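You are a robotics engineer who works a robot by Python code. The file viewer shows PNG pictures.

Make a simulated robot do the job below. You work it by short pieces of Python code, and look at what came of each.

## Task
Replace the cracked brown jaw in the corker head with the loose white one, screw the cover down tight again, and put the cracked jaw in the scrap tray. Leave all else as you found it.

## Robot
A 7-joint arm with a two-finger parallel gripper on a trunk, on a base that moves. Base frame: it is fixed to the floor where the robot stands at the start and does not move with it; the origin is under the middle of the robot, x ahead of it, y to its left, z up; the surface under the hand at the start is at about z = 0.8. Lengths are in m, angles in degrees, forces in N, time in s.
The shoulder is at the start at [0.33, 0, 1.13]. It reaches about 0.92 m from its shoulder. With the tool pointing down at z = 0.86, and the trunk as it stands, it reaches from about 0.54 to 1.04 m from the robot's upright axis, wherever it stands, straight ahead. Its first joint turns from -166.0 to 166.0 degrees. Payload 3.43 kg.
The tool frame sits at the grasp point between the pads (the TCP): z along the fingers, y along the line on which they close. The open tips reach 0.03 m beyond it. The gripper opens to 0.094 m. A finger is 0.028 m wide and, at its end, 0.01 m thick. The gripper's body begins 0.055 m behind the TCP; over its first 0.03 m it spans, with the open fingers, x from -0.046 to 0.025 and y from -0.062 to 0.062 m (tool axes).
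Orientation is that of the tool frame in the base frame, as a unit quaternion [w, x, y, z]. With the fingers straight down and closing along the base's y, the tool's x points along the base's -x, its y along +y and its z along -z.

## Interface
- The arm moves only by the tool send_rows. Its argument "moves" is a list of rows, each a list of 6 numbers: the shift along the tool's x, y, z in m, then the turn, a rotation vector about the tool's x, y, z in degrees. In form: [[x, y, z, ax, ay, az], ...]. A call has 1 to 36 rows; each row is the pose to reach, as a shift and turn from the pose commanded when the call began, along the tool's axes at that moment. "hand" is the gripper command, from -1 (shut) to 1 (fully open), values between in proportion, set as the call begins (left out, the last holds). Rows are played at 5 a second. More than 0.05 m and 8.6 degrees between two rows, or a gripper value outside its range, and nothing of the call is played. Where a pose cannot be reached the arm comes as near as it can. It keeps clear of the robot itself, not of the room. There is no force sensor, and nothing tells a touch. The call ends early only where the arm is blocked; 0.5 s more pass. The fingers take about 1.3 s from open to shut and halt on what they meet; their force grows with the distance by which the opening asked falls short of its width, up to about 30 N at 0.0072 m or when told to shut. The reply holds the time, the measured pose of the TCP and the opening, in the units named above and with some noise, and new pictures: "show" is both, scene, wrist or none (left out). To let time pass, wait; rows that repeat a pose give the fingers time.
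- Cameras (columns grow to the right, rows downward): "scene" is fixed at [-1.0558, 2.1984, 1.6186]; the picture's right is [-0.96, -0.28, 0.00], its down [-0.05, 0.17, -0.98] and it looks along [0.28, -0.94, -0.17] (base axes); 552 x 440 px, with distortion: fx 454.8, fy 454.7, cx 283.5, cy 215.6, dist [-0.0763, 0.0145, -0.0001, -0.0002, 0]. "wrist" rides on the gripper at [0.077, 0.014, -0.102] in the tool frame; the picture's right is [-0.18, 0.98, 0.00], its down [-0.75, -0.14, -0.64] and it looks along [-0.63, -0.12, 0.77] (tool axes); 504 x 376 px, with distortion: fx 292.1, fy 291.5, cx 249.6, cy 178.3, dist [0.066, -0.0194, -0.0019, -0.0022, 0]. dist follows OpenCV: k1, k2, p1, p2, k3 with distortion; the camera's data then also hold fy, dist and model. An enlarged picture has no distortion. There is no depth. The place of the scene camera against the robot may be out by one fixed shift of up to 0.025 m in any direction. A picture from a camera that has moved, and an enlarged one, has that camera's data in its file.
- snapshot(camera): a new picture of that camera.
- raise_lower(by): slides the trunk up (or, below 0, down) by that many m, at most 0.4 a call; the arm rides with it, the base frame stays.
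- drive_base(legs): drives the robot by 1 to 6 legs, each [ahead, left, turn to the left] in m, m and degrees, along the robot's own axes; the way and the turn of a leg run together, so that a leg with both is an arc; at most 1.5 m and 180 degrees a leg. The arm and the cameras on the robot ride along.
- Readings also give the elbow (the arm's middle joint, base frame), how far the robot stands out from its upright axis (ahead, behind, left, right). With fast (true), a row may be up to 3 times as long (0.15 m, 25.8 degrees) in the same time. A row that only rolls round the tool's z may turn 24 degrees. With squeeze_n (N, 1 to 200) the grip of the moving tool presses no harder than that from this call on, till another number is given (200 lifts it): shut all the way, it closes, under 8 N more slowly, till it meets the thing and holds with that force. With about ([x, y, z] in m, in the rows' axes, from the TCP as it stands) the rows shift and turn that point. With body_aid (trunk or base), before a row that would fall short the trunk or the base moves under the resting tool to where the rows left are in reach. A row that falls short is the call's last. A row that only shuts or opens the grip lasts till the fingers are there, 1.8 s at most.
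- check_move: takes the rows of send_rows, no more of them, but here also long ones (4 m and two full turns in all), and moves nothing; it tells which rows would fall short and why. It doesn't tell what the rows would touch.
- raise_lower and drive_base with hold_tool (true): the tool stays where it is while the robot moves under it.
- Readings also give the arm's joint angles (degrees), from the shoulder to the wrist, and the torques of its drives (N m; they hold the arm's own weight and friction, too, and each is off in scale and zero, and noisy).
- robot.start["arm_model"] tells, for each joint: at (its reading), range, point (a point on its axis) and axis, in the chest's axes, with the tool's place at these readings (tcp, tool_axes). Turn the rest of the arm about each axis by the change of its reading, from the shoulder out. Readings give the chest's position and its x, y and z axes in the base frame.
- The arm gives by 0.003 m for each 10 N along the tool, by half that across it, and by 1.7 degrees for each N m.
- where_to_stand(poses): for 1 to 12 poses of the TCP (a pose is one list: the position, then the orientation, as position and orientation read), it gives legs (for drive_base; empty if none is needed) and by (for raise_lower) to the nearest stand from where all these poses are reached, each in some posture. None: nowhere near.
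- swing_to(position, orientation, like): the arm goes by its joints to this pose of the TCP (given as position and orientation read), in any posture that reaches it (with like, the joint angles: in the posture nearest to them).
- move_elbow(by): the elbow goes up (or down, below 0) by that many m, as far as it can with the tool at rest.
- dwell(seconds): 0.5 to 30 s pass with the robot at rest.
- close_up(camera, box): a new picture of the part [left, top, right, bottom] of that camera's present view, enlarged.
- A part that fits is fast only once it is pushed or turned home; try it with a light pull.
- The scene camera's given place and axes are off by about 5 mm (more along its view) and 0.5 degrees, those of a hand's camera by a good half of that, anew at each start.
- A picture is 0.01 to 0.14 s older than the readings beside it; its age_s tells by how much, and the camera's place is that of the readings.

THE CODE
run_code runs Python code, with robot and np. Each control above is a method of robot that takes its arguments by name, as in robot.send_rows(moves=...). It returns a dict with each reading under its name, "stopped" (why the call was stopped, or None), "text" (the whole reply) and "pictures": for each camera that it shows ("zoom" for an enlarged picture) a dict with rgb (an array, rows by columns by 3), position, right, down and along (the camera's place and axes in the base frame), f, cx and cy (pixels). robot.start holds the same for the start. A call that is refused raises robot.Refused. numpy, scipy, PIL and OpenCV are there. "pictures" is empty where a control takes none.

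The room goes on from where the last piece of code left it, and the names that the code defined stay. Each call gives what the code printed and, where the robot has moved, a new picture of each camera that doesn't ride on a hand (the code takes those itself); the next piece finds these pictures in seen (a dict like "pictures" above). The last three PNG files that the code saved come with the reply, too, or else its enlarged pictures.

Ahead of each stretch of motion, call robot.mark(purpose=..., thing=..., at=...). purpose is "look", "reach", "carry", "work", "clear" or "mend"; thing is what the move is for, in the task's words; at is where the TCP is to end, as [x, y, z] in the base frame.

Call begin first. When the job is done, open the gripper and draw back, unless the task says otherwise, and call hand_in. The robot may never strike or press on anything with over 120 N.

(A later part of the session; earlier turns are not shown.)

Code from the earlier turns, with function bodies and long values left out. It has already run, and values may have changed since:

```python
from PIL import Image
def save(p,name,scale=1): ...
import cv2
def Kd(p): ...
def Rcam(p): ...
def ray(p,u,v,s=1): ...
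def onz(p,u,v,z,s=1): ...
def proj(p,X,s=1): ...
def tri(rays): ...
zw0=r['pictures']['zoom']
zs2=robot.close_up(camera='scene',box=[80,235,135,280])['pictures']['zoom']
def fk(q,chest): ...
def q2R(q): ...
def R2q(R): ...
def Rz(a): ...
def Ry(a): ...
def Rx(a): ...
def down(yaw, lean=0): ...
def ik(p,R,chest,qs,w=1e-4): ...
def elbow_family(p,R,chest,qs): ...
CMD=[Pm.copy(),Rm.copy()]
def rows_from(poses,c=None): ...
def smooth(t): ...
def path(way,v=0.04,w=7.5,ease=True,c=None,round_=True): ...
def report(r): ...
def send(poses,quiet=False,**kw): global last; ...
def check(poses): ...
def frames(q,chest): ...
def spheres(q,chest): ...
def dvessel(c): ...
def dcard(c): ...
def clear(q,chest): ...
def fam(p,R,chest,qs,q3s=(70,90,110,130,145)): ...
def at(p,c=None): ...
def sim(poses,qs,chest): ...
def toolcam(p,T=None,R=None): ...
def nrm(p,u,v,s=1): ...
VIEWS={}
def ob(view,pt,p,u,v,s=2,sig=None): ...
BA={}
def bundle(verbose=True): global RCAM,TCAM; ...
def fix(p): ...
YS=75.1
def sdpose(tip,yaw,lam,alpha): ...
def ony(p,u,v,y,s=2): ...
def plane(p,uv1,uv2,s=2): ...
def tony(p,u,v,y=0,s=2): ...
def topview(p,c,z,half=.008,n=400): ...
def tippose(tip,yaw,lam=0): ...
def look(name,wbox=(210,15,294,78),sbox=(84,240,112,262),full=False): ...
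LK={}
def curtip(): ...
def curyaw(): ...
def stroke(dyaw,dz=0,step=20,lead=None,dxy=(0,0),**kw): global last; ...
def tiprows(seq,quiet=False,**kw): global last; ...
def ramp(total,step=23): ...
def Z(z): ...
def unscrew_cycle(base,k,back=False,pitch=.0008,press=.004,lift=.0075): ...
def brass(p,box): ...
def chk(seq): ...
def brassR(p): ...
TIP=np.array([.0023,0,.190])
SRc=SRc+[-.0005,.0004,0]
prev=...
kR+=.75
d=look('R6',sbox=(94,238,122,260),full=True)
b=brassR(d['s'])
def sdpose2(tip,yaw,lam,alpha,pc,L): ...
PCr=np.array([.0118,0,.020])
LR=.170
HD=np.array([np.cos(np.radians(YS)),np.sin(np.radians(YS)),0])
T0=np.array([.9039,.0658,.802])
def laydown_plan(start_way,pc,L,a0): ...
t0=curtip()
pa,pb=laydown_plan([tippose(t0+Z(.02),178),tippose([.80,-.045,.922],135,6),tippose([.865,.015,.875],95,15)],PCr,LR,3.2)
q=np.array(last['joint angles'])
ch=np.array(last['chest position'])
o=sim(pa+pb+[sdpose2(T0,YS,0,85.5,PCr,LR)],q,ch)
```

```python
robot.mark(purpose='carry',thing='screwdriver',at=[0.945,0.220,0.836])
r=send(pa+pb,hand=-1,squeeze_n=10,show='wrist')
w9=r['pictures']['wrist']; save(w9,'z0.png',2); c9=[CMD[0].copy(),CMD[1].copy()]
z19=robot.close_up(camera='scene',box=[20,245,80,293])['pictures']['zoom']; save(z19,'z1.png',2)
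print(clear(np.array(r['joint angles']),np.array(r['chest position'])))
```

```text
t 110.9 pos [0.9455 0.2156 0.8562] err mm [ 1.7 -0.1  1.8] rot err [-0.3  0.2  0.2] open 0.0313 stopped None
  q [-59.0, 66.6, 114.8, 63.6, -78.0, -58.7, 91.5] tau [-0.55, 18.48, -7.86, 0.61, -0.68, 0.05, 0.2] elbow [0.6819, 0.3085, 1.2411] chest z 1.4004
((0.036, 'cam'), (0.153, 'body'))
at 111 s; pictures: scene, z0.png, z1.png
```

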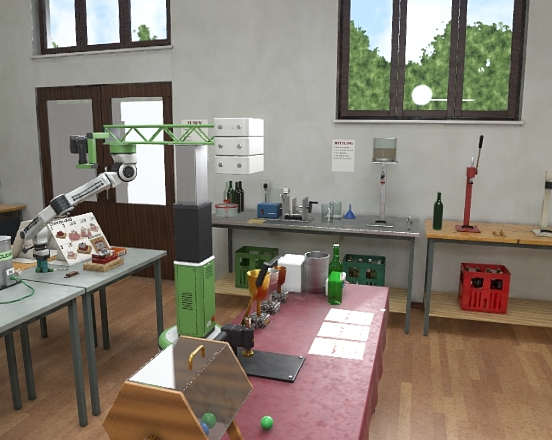

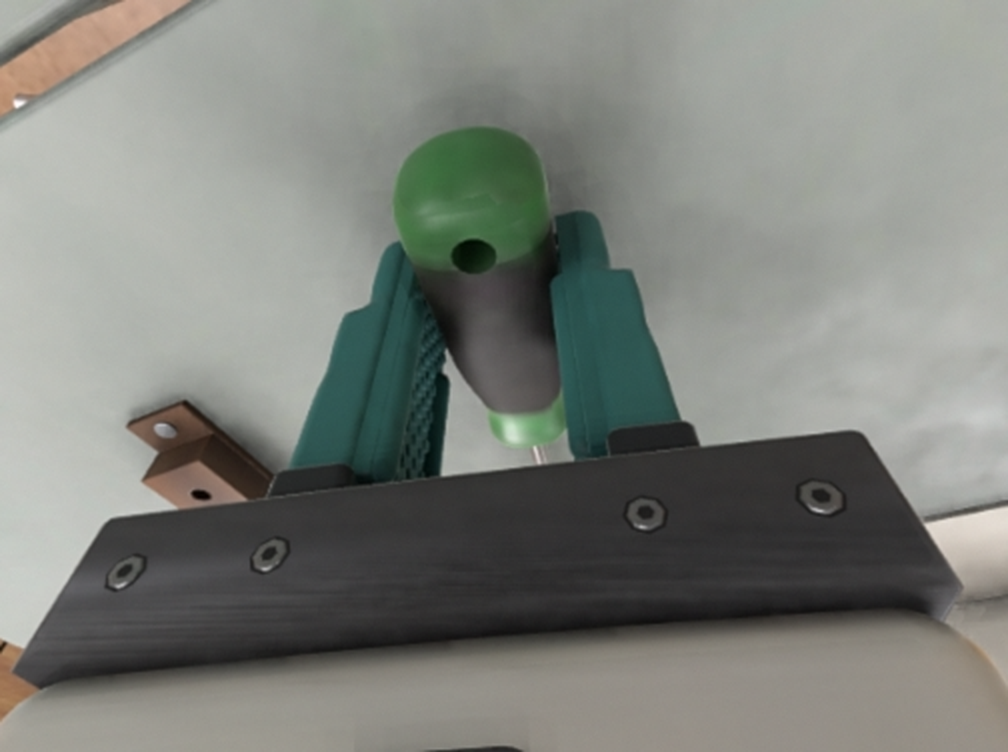

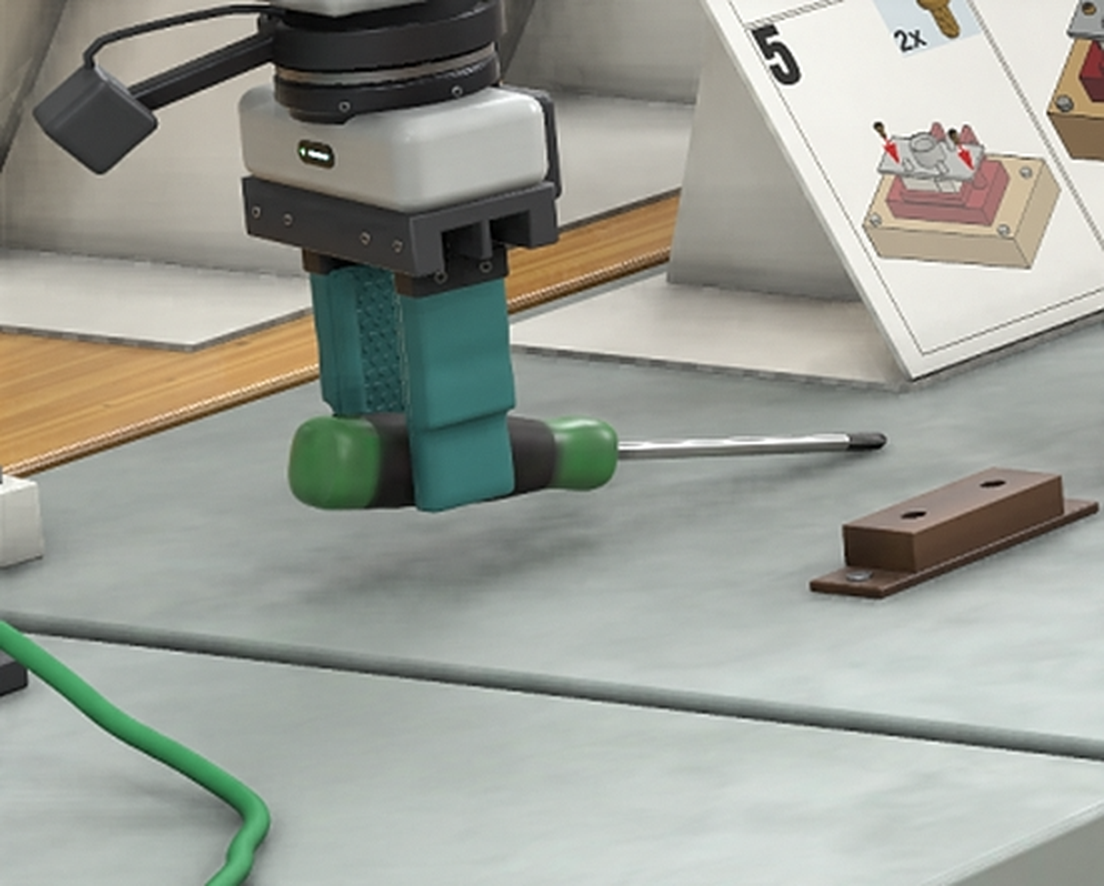

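```python
pe=CMD[0]+HD*.004+Z(-.021)
r=send(path([(pe,CMD[1])],v=.009))
robot.mark(purpose='clear',thing='screwdriver',at=[float(x) for x in pe+Z(.05)])
r=send([(pe,CMD[1])],hand=0.03)
w10=robot.snapshot(camera='wrist')['pictures']['wrist']; c10=[CMD[0].copy(),CMD[1].copy()]
BOSS=np.array([.7262,-.0582,.910])
robot.mark(purpose='reach',thing='cover',at=[.7262,-.0582,.924])
pa=path([(pe+Z(.045),CMD[1]),(np.array([.86,.11,.95]),down(45)),(np.array([.75,-.035,.965]),down(5)),(BOSS+Z(.043),down(0))],v=.042)
o=sim(pa,np.array(last['joint angles']),np.array(last['chest position']))
r=send(pa,show='wrist')
d=look('C0',wbox=(130,0,380,188),sbox=(20,235,120,300),full=True)
```

```text
t 111.7 pos [0.946  0.2198 0.8341] err mm [1.2 0.3 0.7] rot err [-0.28  0.36  0.2 ] open 0.032 stopped None
  q [-58.0, 64.2, 114.4, 59.4, -77.8, -57.4, 94.1] tau [-0.31, 18.57, -7.64, 1.38, -0.73, 0.2, 0.2] elbow [0.6867, 0.2996, 1.2255] chest z 1.4004
t 112.7 pos [0.9462 0.2195 0.8337] err mm [ 1.4 -0.   0.3] rot err [-0.07  0.09  0.2 ] open 0.0487 stopped None
  q [-58.0, 64.3, 114.6, 59.7, -77.2, -57.1, 93.5] tau [-0.16, 18.37, -7.5, 0.95, -0.79, -0.03, 0.26] elbow [0.6867, 0.2996, 1.2255] chest z 1.4004
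min vessel (0.035, 'cam') min card (0.14, 'body') err 0.0 end q [-41.  74. 124. 122. -57. -72.  89.]
t 115.7 pos [ 0.727  -0.0595  0.9547] err mm [ 0.8 -1.3  1.7] rot err [ 0.11 -0.11  0.11] open 0.0487 stopped None
  q [-40.6, 74.5, 124.0, 122.2, -57.2, -71.9, 87.9] tau [-0.81, 12.32, -7.58, 3.33, -0.93, -0.06, 0.3] elbow [0.7671, 0.2445, 1.2846] chest z 1.4013
at 116 s; pictures: scene, z2.png, z0.png, z1.png
```

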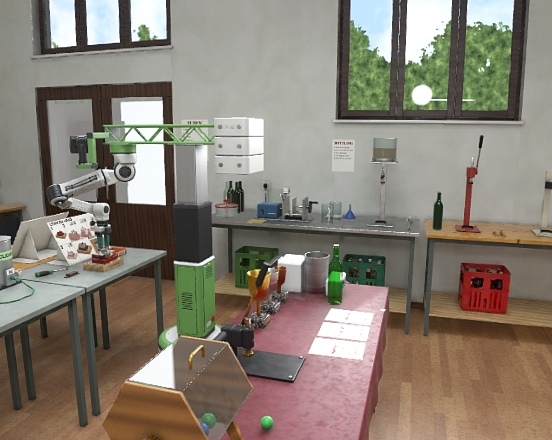

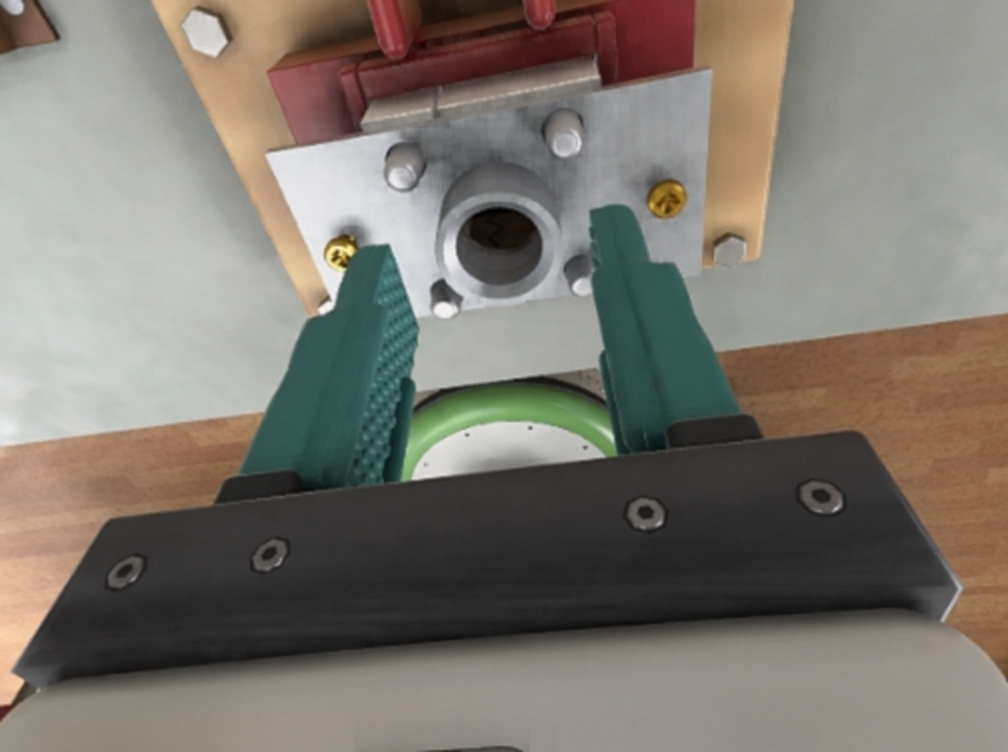

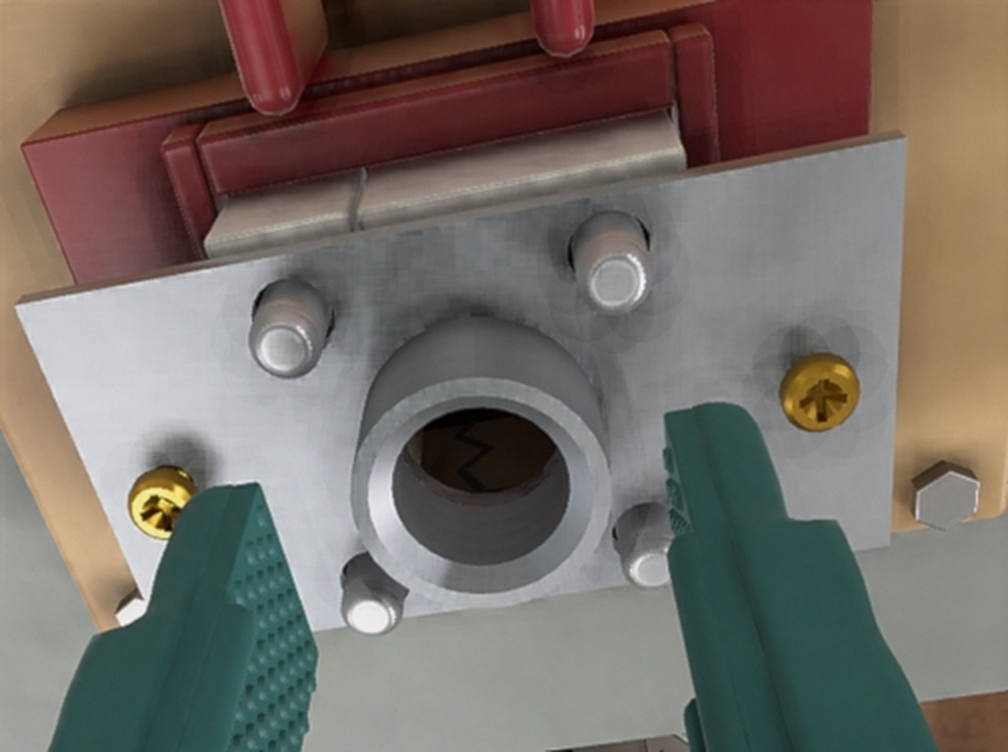

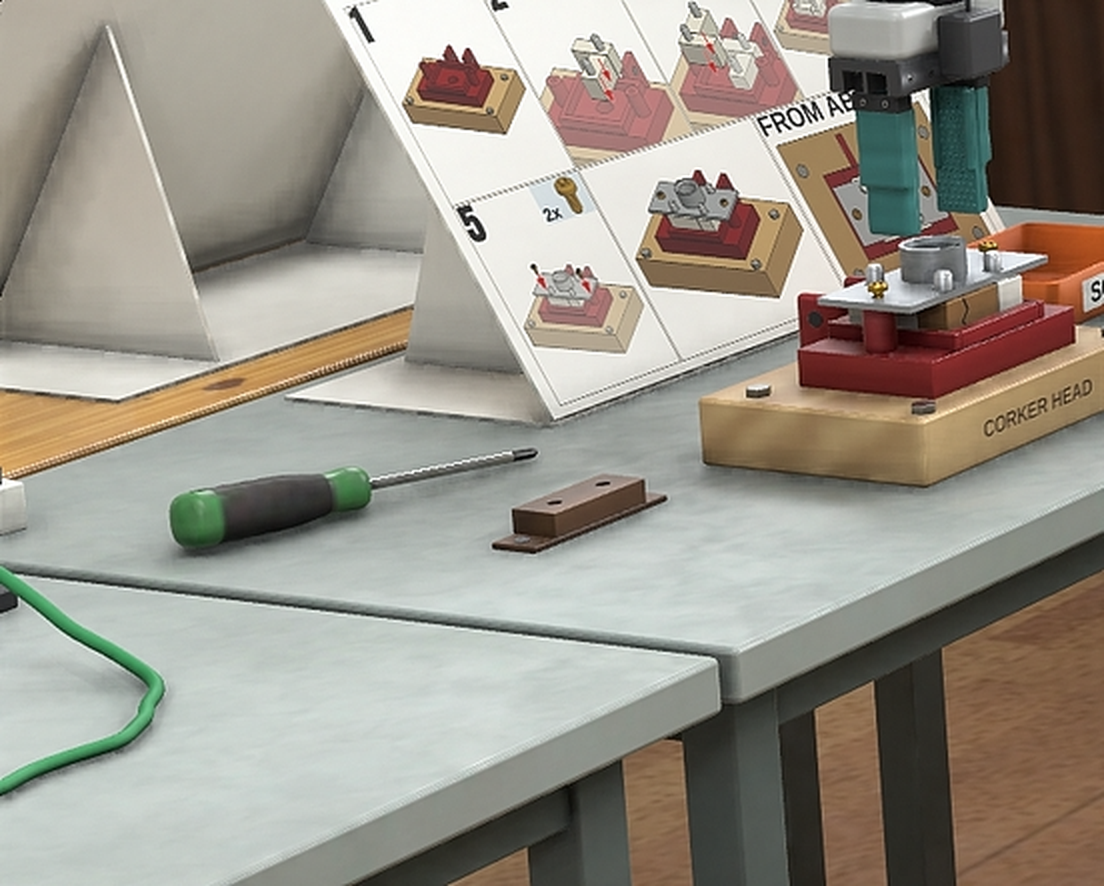

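```python
def addview(name,d,obs,dz=(0,0,0),sp=.001):
    VIEWS[name]=(d['c'][0]+dz,d['c'][1],sp,.2)
    for pt,(k,u,v) in obs.items(): ob(name,pt,d[k],u,v,2)
addview('C0',d,dict(boss=('w',482,485),pinBL=('w',283,349),pinBR=('w',615,280),pinB=('w',371,614),boltFR=('w',946,500),boltBL=('f',205,35),covBL=('w',17,302),covBR=('w',906,138),covFR=('w',889,546)),dz=[.0007,-.0007,.0007])
addview('R6',LK['R6'],dict(boss=('f',608,68),pinBL=('f',656,103),pinBR=('w',857,573),pinFR=('f',547,17),boltBL=('f',749,109),holeL=('f',993,70),holeR=('f',924,84)),dz=[.0007,-.0005,.0005])
addview('L0',LK['L0'],dict(boss=('f',607,66),pinBL=('f',546,16),pinB=('w',853,574),pinFR=('f',655,101),boltFR=('f',749,109)),dz=[.0007,-.0007,0])
ob('w0','pinBR',zw0,417,607);ob('w0','covFR',zw0,141,375);ob('w0','covBR',zw0,231,629);ob('w0','covBL',zw0,858,541)
ob('S','covBL',zs2,281,384);ob('S','covFR',zs2,701,303)
X=bundle()
for k in ('boss','pinB','pinFR','pinBL','pinBR','covBL','covBR','covFR','holeL','holeR','screwL','screwR'): print(k,X[k])
cb=BA['V']['C0']; print('boss in tool',cb[1].T@(X['boss']-cb[0]))
```

```text
mount [2.12 1.49 0.56] [0.15 0.21 0.06] scene [ -8.   -9.8 -25.8] [-0.2   0.36 -0.12]
  w0 [-0.21 -0.07  0.66] [-0.01 -0.03  0.08]
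  w1 [-0.03 -0.73 -0.08] [ 0.    0.01 -0.08]
  w2 [ 0.25  0.35 -0.26] [ 0.07 -0.04  0.  ]
  w3 [-0.15 -0.34  0.21] [-0.03  0.03  0.03]
  w5 [0. 0. 0.] [0. 0. 0.]
  w6 [ 0.8   0.44 -0.22] [ 0.08 -0.11 -0.04]
  w8 [-0.27  0.2  -0.08] [ 0.06  0.07 -0.12]
  C0 [0.23 0.15 0.21] [ 0.12 -0.07  0.28]
  R6 [-0.19  0.37 -0.5 ] [ 0.09  0.07 -0.05]
  L0 [-0.1   0.08 -0.4 ] [-0.05  0.01 -0.18]
[('S', 'boss', [0.1, 3.2]), ('R6', 'pinFR', [0.7, 3.5]), ('L0', 'pinBL', [0.9, 3.9])]
boss [ 0.7269 -0.0588  0.9091]
pinB [ 0.7032 -0.0369  0.9017]
pinFR [ 0.7049 -0.0819  0.9009]
pinBL [ 0.7479 -0.0356  0.9012]
pinBR [ 0.7494 -0.0804  0.9018]
covBL [0.7569 0.0023 0.8904]
covBR [ 0.7571 -0.1191  0.8922]
covFR [ 0.6957 -0.1191  0.8917]
holeL [0.7962 0.1691 0.8164]
holeR [0.7963 0.1332 0.8165]
screwL [ 0.7264 -0.0099  0.8935]
screwR [ 0.7266 -0.1073  0.8937]
boss in tool [-0.0003  0.0001  0.0448]
at 116 s; pictures: none, as the robot has not moved
```

```python
pc=CMD[0]+Z(-.0295)
r=send(path([(pc,CMD[1])],v=.012))
r=send([(pc,CMD[1])],hand=-1,squeeze_n=200)
d=look('C1',wbox=(130,60,380,248),sbox=(88,240,120,265))
COVER_CMD=[CMD[0].copy(),CMD[1].copy()]
robot.mark(purpose='carry',thing='cover',at=[.7963,.151,.853])
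r=send(path([(pc+Z(.005),CMD[1])],v=.002))
d=look('C2',wbox=(130,60,380,248),sbox=(88,240,120,265))
save(LK['C1']['w'],'z2.png',2)
```

```text
t 116.8 pos [ 0.7275 -0.0589  0.9246] err mm [ 1.3 -0.7  1.1] rot err [ 0.11 -0.11  0.23] open 0.0487 stopped None
  q [-40.3, 72.1, 126.5, 118.4, -54.7, -69.5, 89.0] tau [-0.39, 12.11, -7.39, 3.71, -0.96, -0.07, 0.33] elbow [0.7645, 0.2416, 1.2655] chest z 1.4013
t 117.8 pos [ 0.7281 -0.0587  0.9241] err mm [ 1.9 -0.5  0.6] rot err [ 0.   -0.11 -0.11] open 0.0355 stopped None
  q [-40.4, 72.2, 126.7, 118.4, -54.7, -69.3, 89.4] tau [-0.72, 12.14, -7.14, 3.33, -0.91, 0.13, 0.4] elbow [0.7646, 0.2401, 1.2701] chest z 1.4013
t 118.6 pos [ 0.7269 -0.06    0.9282] err mm [ 0.7 -1.8 -0.3] rot err [ 0.11 -0.11 -0.11] open 0.0355 stopped None
  q [-40.4, 72.5, 126.4, 119.0, -54.9, -69.6, 89.1] tau [-0.52, 12.95, -8.01, 4.07, -1.15, -0.19, 0.31] elbow [0.7675, 0.2404, 1.2702] chest z 1.4013
at 119 s; pictures: scene, z0.png, z1.png, z2.png
```

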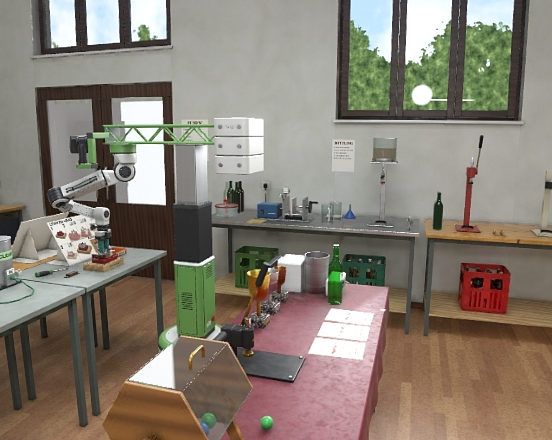

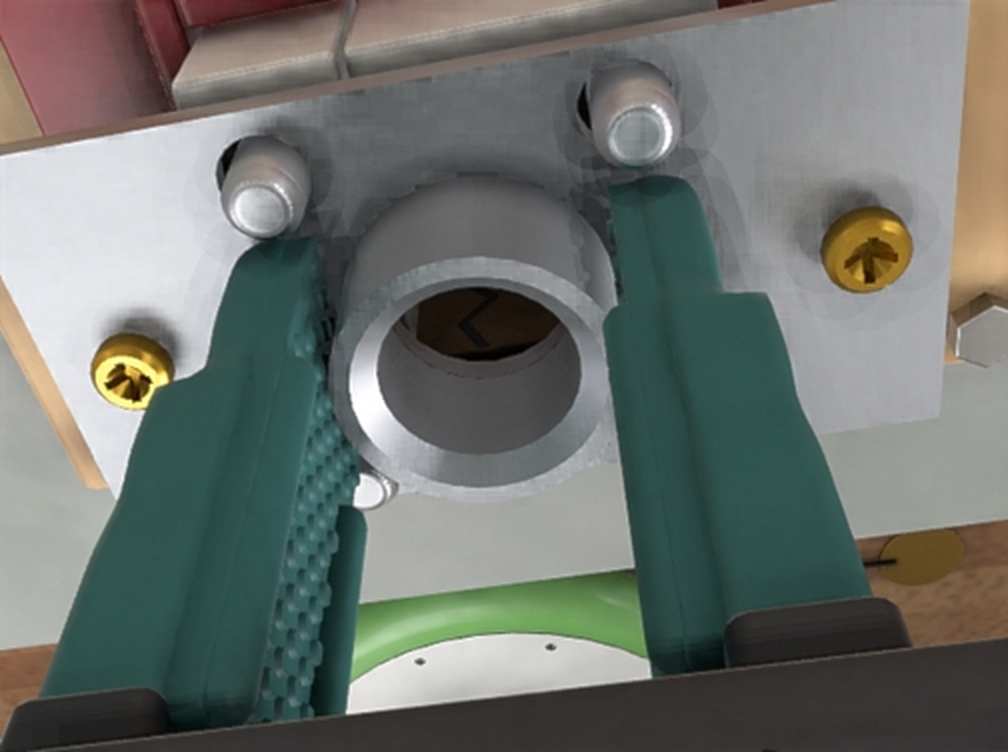

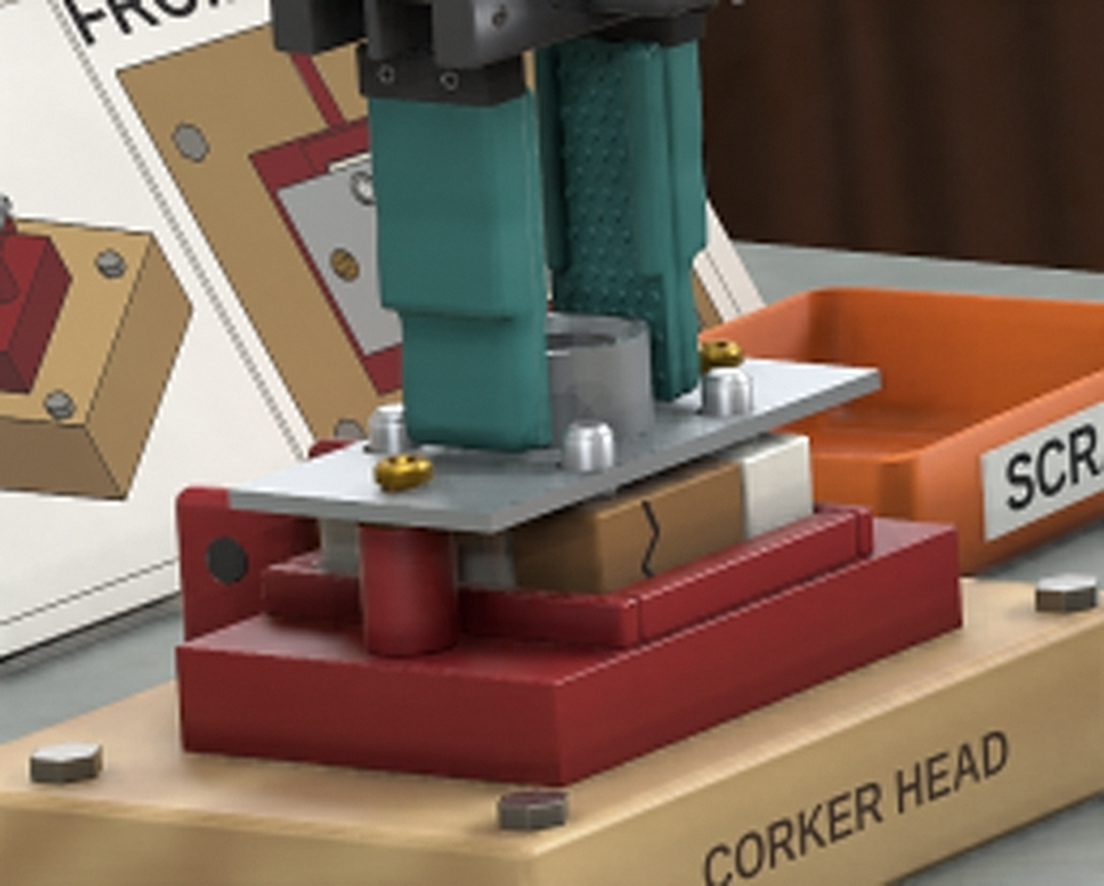

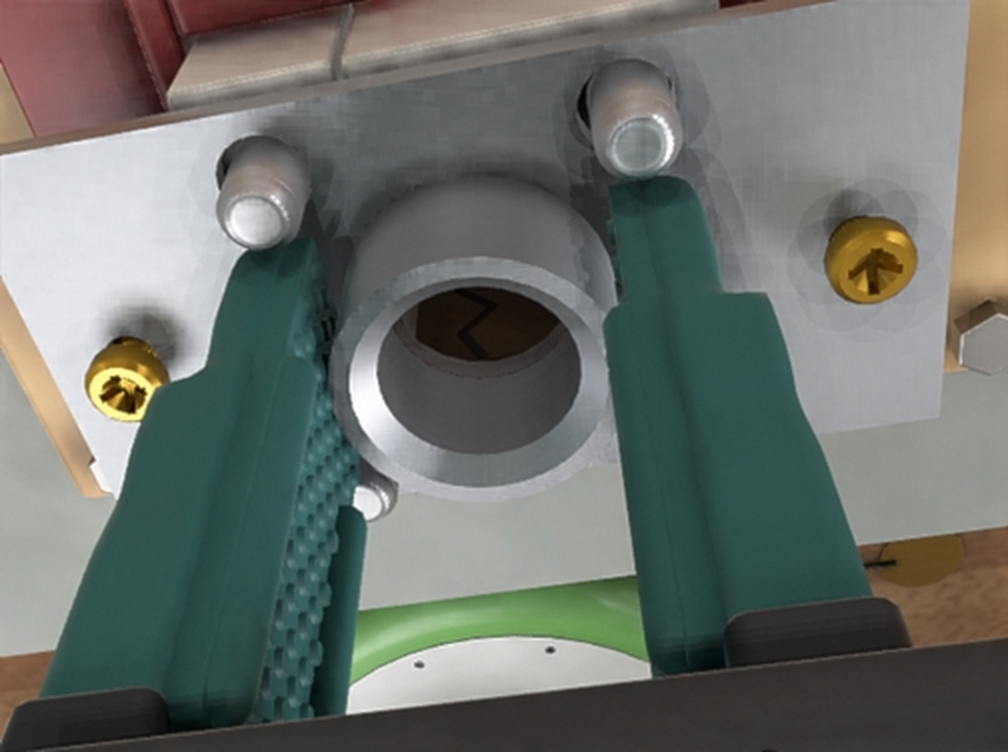

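```python
def shift(pa_,pb_,box,m=25):
    a=cv2.cvtColor(cv2.resize(pa_['rgb'],None,fx=2,fy=2,interpolation=cv2.INTER_CUBIC),cv2.COLOR_RGB2GRAY).astype(np.float32)
    b=cv2.cvtColor(cv2.resize(pb_['rgb'],None,fx=2,fy=2,interpolation=cv2.INTER_CUBIC),cv2.COLOR_RGB2GRAY).astype(np.float32)
    x0,y0,x1,y1=box; t=a[y0:y1,x0:x1]; X0,Y0=max(x0-m,0),max(y0-m,0); s=b[Y0:y1+m,X0:x1+m]
    res=cv2.matchTemplate(s,t,cv2.TM_CCOEFF_NORMED); _,mx,_,(u,v)=cv2.minMaxLoc(res)
    def sub(f,i):
        return i+(0.5*(f[i-1]-f[i+1])/(f[i-1]-2*f[i]+f[i+1]) if 0<i<len(f)-1 else 0)
    return round(float(sub(res[v],u)+X0-x0),1),round(float(sub(res[:,u],v)+Y0-y0),1),round(mx,2)
print('finger',shift(LK['C1']['s'],LK['C2']['s'],(400,290,530,350)),'plate',shift(LK['C1']['s'],LK['C2']['s'],(820,370,890,410)),'screwL',shift(LK['C1']['s'],LK['C2']['s'],(372,452,435,485)),'px/mm',2*LK['C2']['s']['f']/2.72/1000)
a=cv2.resize(LK['C1']['s']['rgb'][160:280,100:450],None,fx=3,fy=3,interpolation=cv2.INTER_CUBIC); b=cv2.resize(LK['C2']['s']['rgb'][160:280,100:450],None,fx=3,fy=3,interpolation=cv2.INTER_CUBIC)
Image.fromarray(np.vstack([a,b])).save('z0.png')
```

```text
finger (0.6, -12.0, 0.96) plate (-0.1, -11.8, 0.98) screwL (-0.2, -0.2, 0.79) px/mm 4.933529411764705
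at 119 s; pictures: z0.png
```

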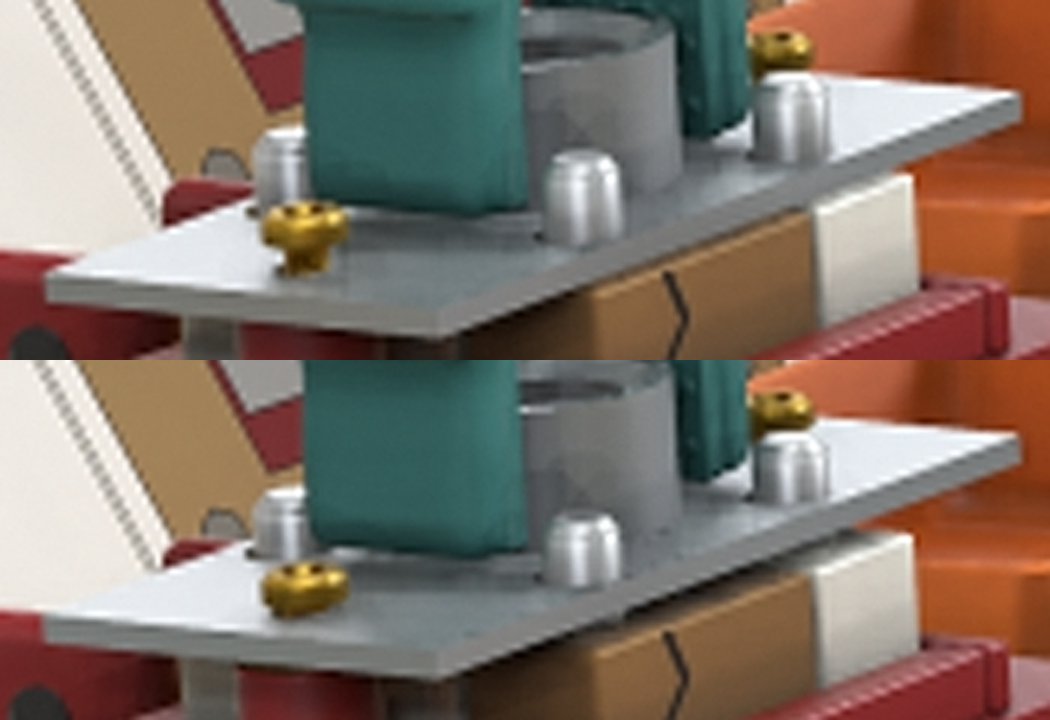

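```python
r=send(path([(CMD[0]+[0,-.0006,.006],CMD[1])],v=.002))
d=look('C3',wbox=(130,60,380,248),sbox=(88,240,120,265))
print('finger',shift(LK['C1']['s'],LK['C3']['s'],(400,290,530,350),60),'plate',shift(LK['C1']['s'],LK['C3']['s'],(820,370,890,410),60),'screwL',shift(LK['C1']['s'],LK['C3']['s'],(372,452,435,485),60))
```

```text
t 119.7 pos [ 0.728  -0.0588  0.9355] err mm [1.8 0.  1. ] rot err [ 0.11  0.   -0.11] open 0.0355 stopped None
  q [-40.4, 73.1, 125.7, 119.9, -55.7, -70.2, 88.9] tau [-0.71, 12.97, -8.23, 4.05, -1.19, -0.01, 0.35] elbow [0.7665, 0.2395, 1.2701] chest z 1.4013
finger (0.8, -51.3, 0.97) plate (-0.3, -49.9, 0.98) screwL (-3.5, -32.8, 0.65)
at 120 s; pictures: scene, z0.png, z1.png
```

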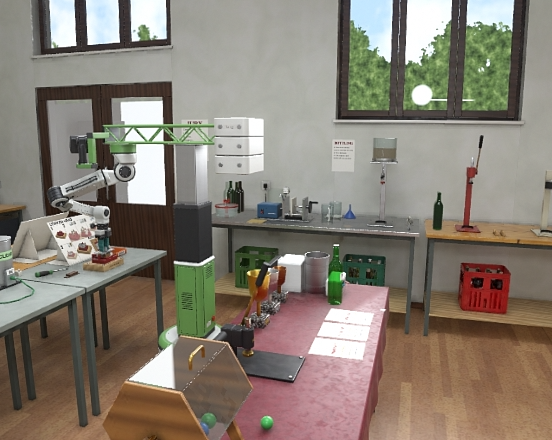

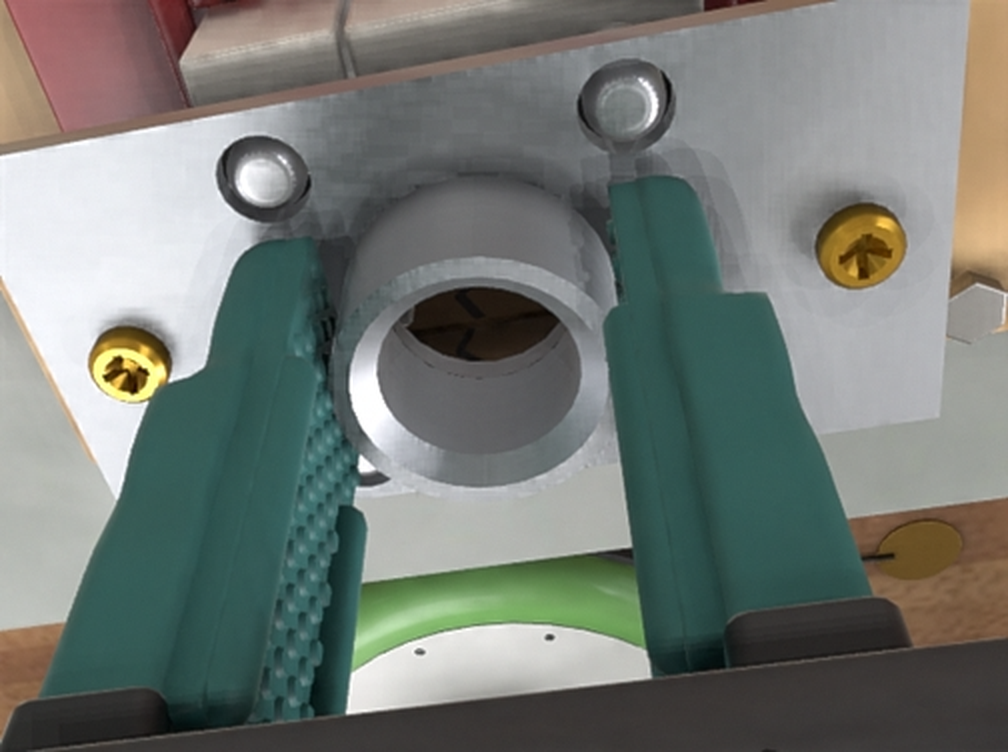

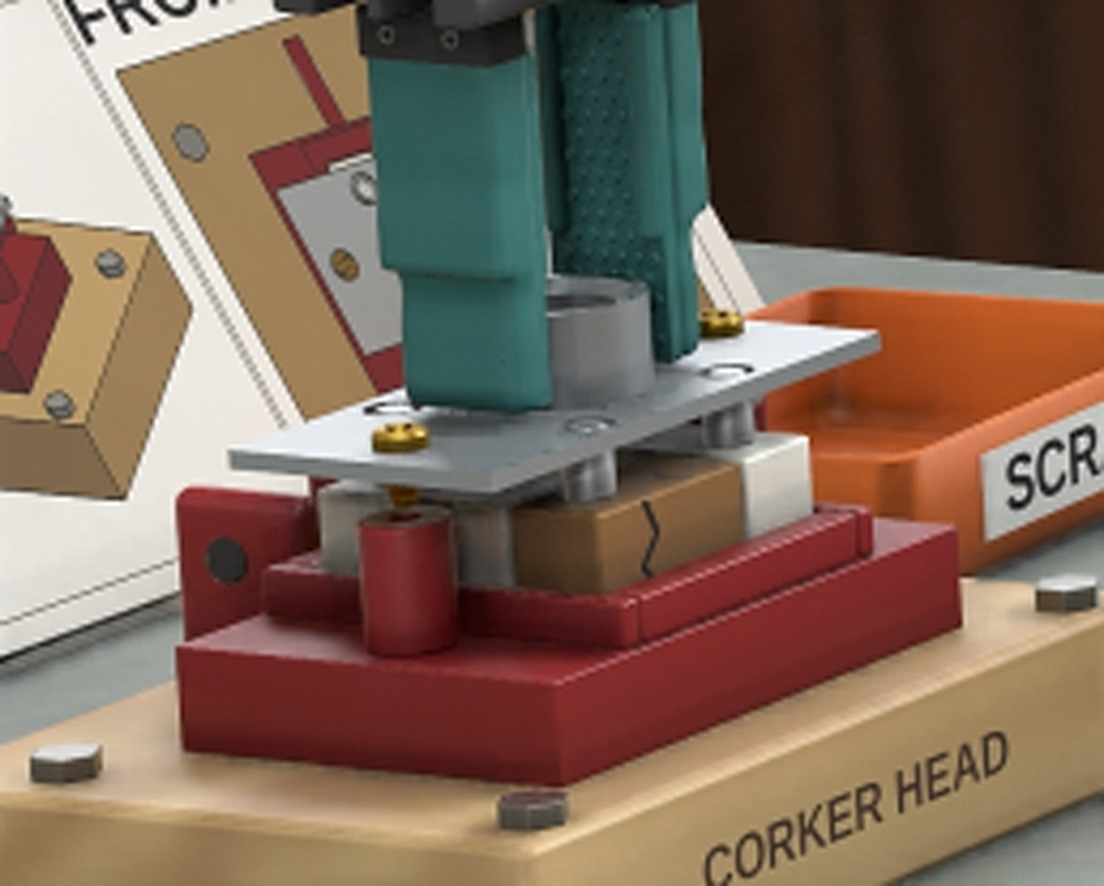

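```python
COVER_FREE=[CMD[0].copy(),CMD[1].copy()]; print(COVER_FREE[0],COVER_CMD[0])
HC=np.array([.7962,.1512,0])
R0_=down(0)
pa=path([(CMD[0]+Z(.024),R0_),(np.array([.745,.02,.965]),R0_),(np.array([.785,.125,.925]),R0_),(HC+Z(.885),R0_),(HC+Z(.859),R0_)],v=.03)
print(np.array([p for p,R in pa]))
o=sim(pa,np.array(last['joint angles']),np.array(last['chest position']))
```

```text
[ 0.7262 -0.0588  0.9345] [ 0.7262 -0.0582  0.9235]
[[ 0.7262 -0.0588  0.9492]
 [ 0.7267 -0.0567  0.9601]
 [ 0.7314 -0.035   0.9631]
 [ 0.7391 -0.0025  0.9647]
 [ 0.7466  0.0254  0.9649]
 [ 0.7549  0.0501  0.9612]
 [ 0.7643  0.0747  0.9533]
 [ 0.7737  0.0979  0.9426]
 [ 0.7822  0.1181  0.9301]
 [ 0.7896  0.136   0.9148]
 [ 0.7957  0.1502  0.892 ]
 [ 0.7962  0.1512  0.8711]
 [ 0.7962  0.1512  0.859 ]]
min vessel (0.181, 'fore') min card (0.168, 'cam') err 0.001 end q [-61.  79. 138.  97. -67. -45. 130.]
at 120 s; pictures: none, as the robot has not moved
```

```python
r=send(pa)
d=look('C4',wbox=(100,30,420,270),sbox=(52,255,94,289),full=True)
zc=robot.close_up(camera='scene',box=[88,244,116,266])['pictures']['zoom']; save(zc,'z2.png',2)
```

```text
t 122.7 pos [0.7969 0.1507 0.8589] err mm [ 0.7 -0.5 -0.1] rot err [ 0.11 -0.11 -0.11] open 0.0355 stopped None
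  q [-65.9, 76.0, 133.5, 98.0, -64.5, -51.2, 133.1] tau [-0.17, 15.45, -8.14, 2.13, -1.04, 0.01, 0.33] elbow [0.6511, 0.3539, 1.2814] chest z 1.3971
at 123 s; pictures: scene, z0.png, z1.png, z2.png
```

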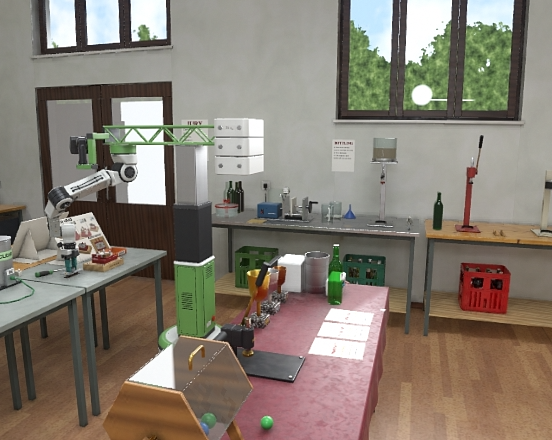

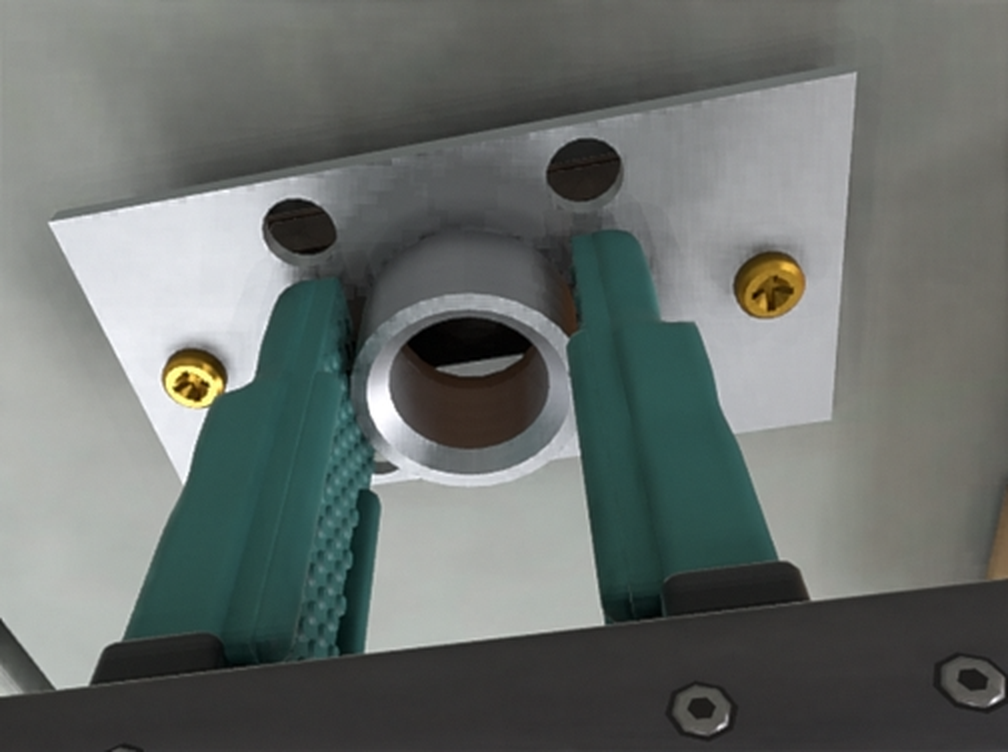

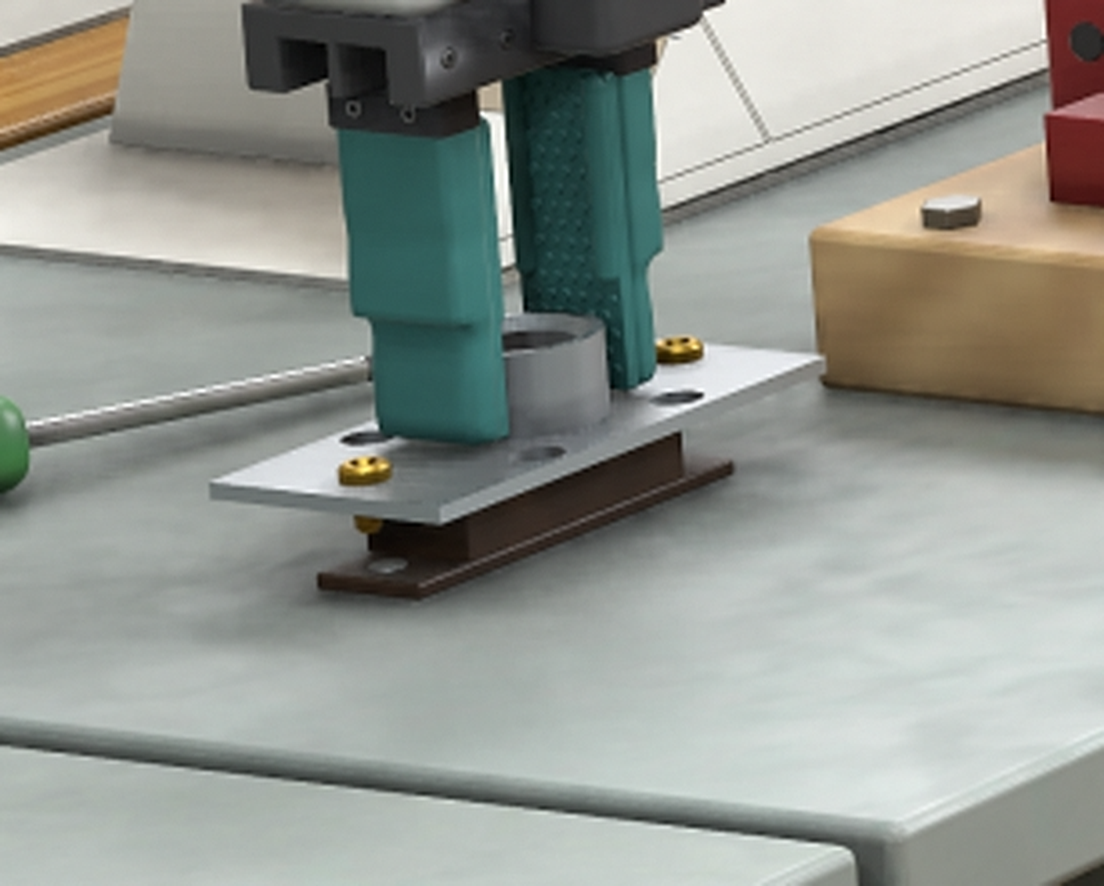

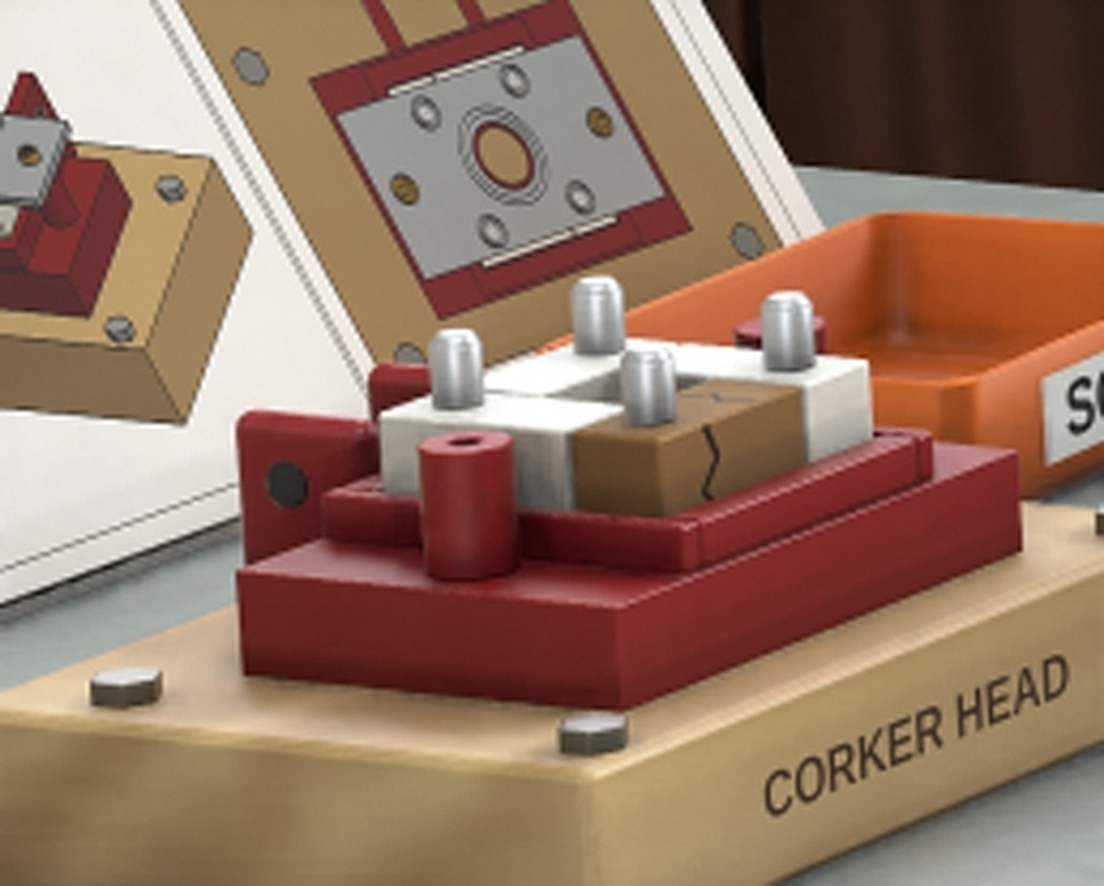

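```python
ps=CMD[0]+Z(-.0075)
r=send(path([(ps,R0_)],v=.004))
COVER_PARK=[CMD[0].copy(),CMD[1].copy()]
d=look('C5',wbox=(130,60,380,248),sbox=(52,255,94,289))
robot.mark(purpose='clear',thing='cover',at=[float(x) for x in ps+Z(.03)])
r=send([(ps,R0_)],hand=0.03)
d=look('C6',wbox=(130,60,380,248),sbox=(52,255,94,289))
save(LK['C5']['s'],'z2.png',2)
```

```text
t 123.4 pos [0.7976 0.1512 0.8546] err mm [1.4 0.  3.1] rot err [ 0.11  0.   -0.11] open 0.0355 stopped None
  q [-65.7, 75.4, 133.7, 97.2, -64.5, -50.8, 133.5] tau [-1.08, 14.47, -6.78, 1.61, -0.87, 0.26, 0.31] elbow [0.6524, 0.35, 1.2783] chest z 1.3973
t 124.2 pos [0.7963 0.1518 0.8517] err mm [0.1 0.6 0.2] rot err [ 0.    0.   -0.11] open 0.0487 stopped None
  q [-65.8, 75.2, 133.8, 97.0, -64.4, -50.7, 133.6] tau [0.25, 15.42, -7.55, 1.36, -0.92, -0.02, 0.39] elbow [0.6533, 0.3503, 1.2773] chest z 1.397
at 124 s; pictures: scene, z0.png, z1.png, z2.png
```

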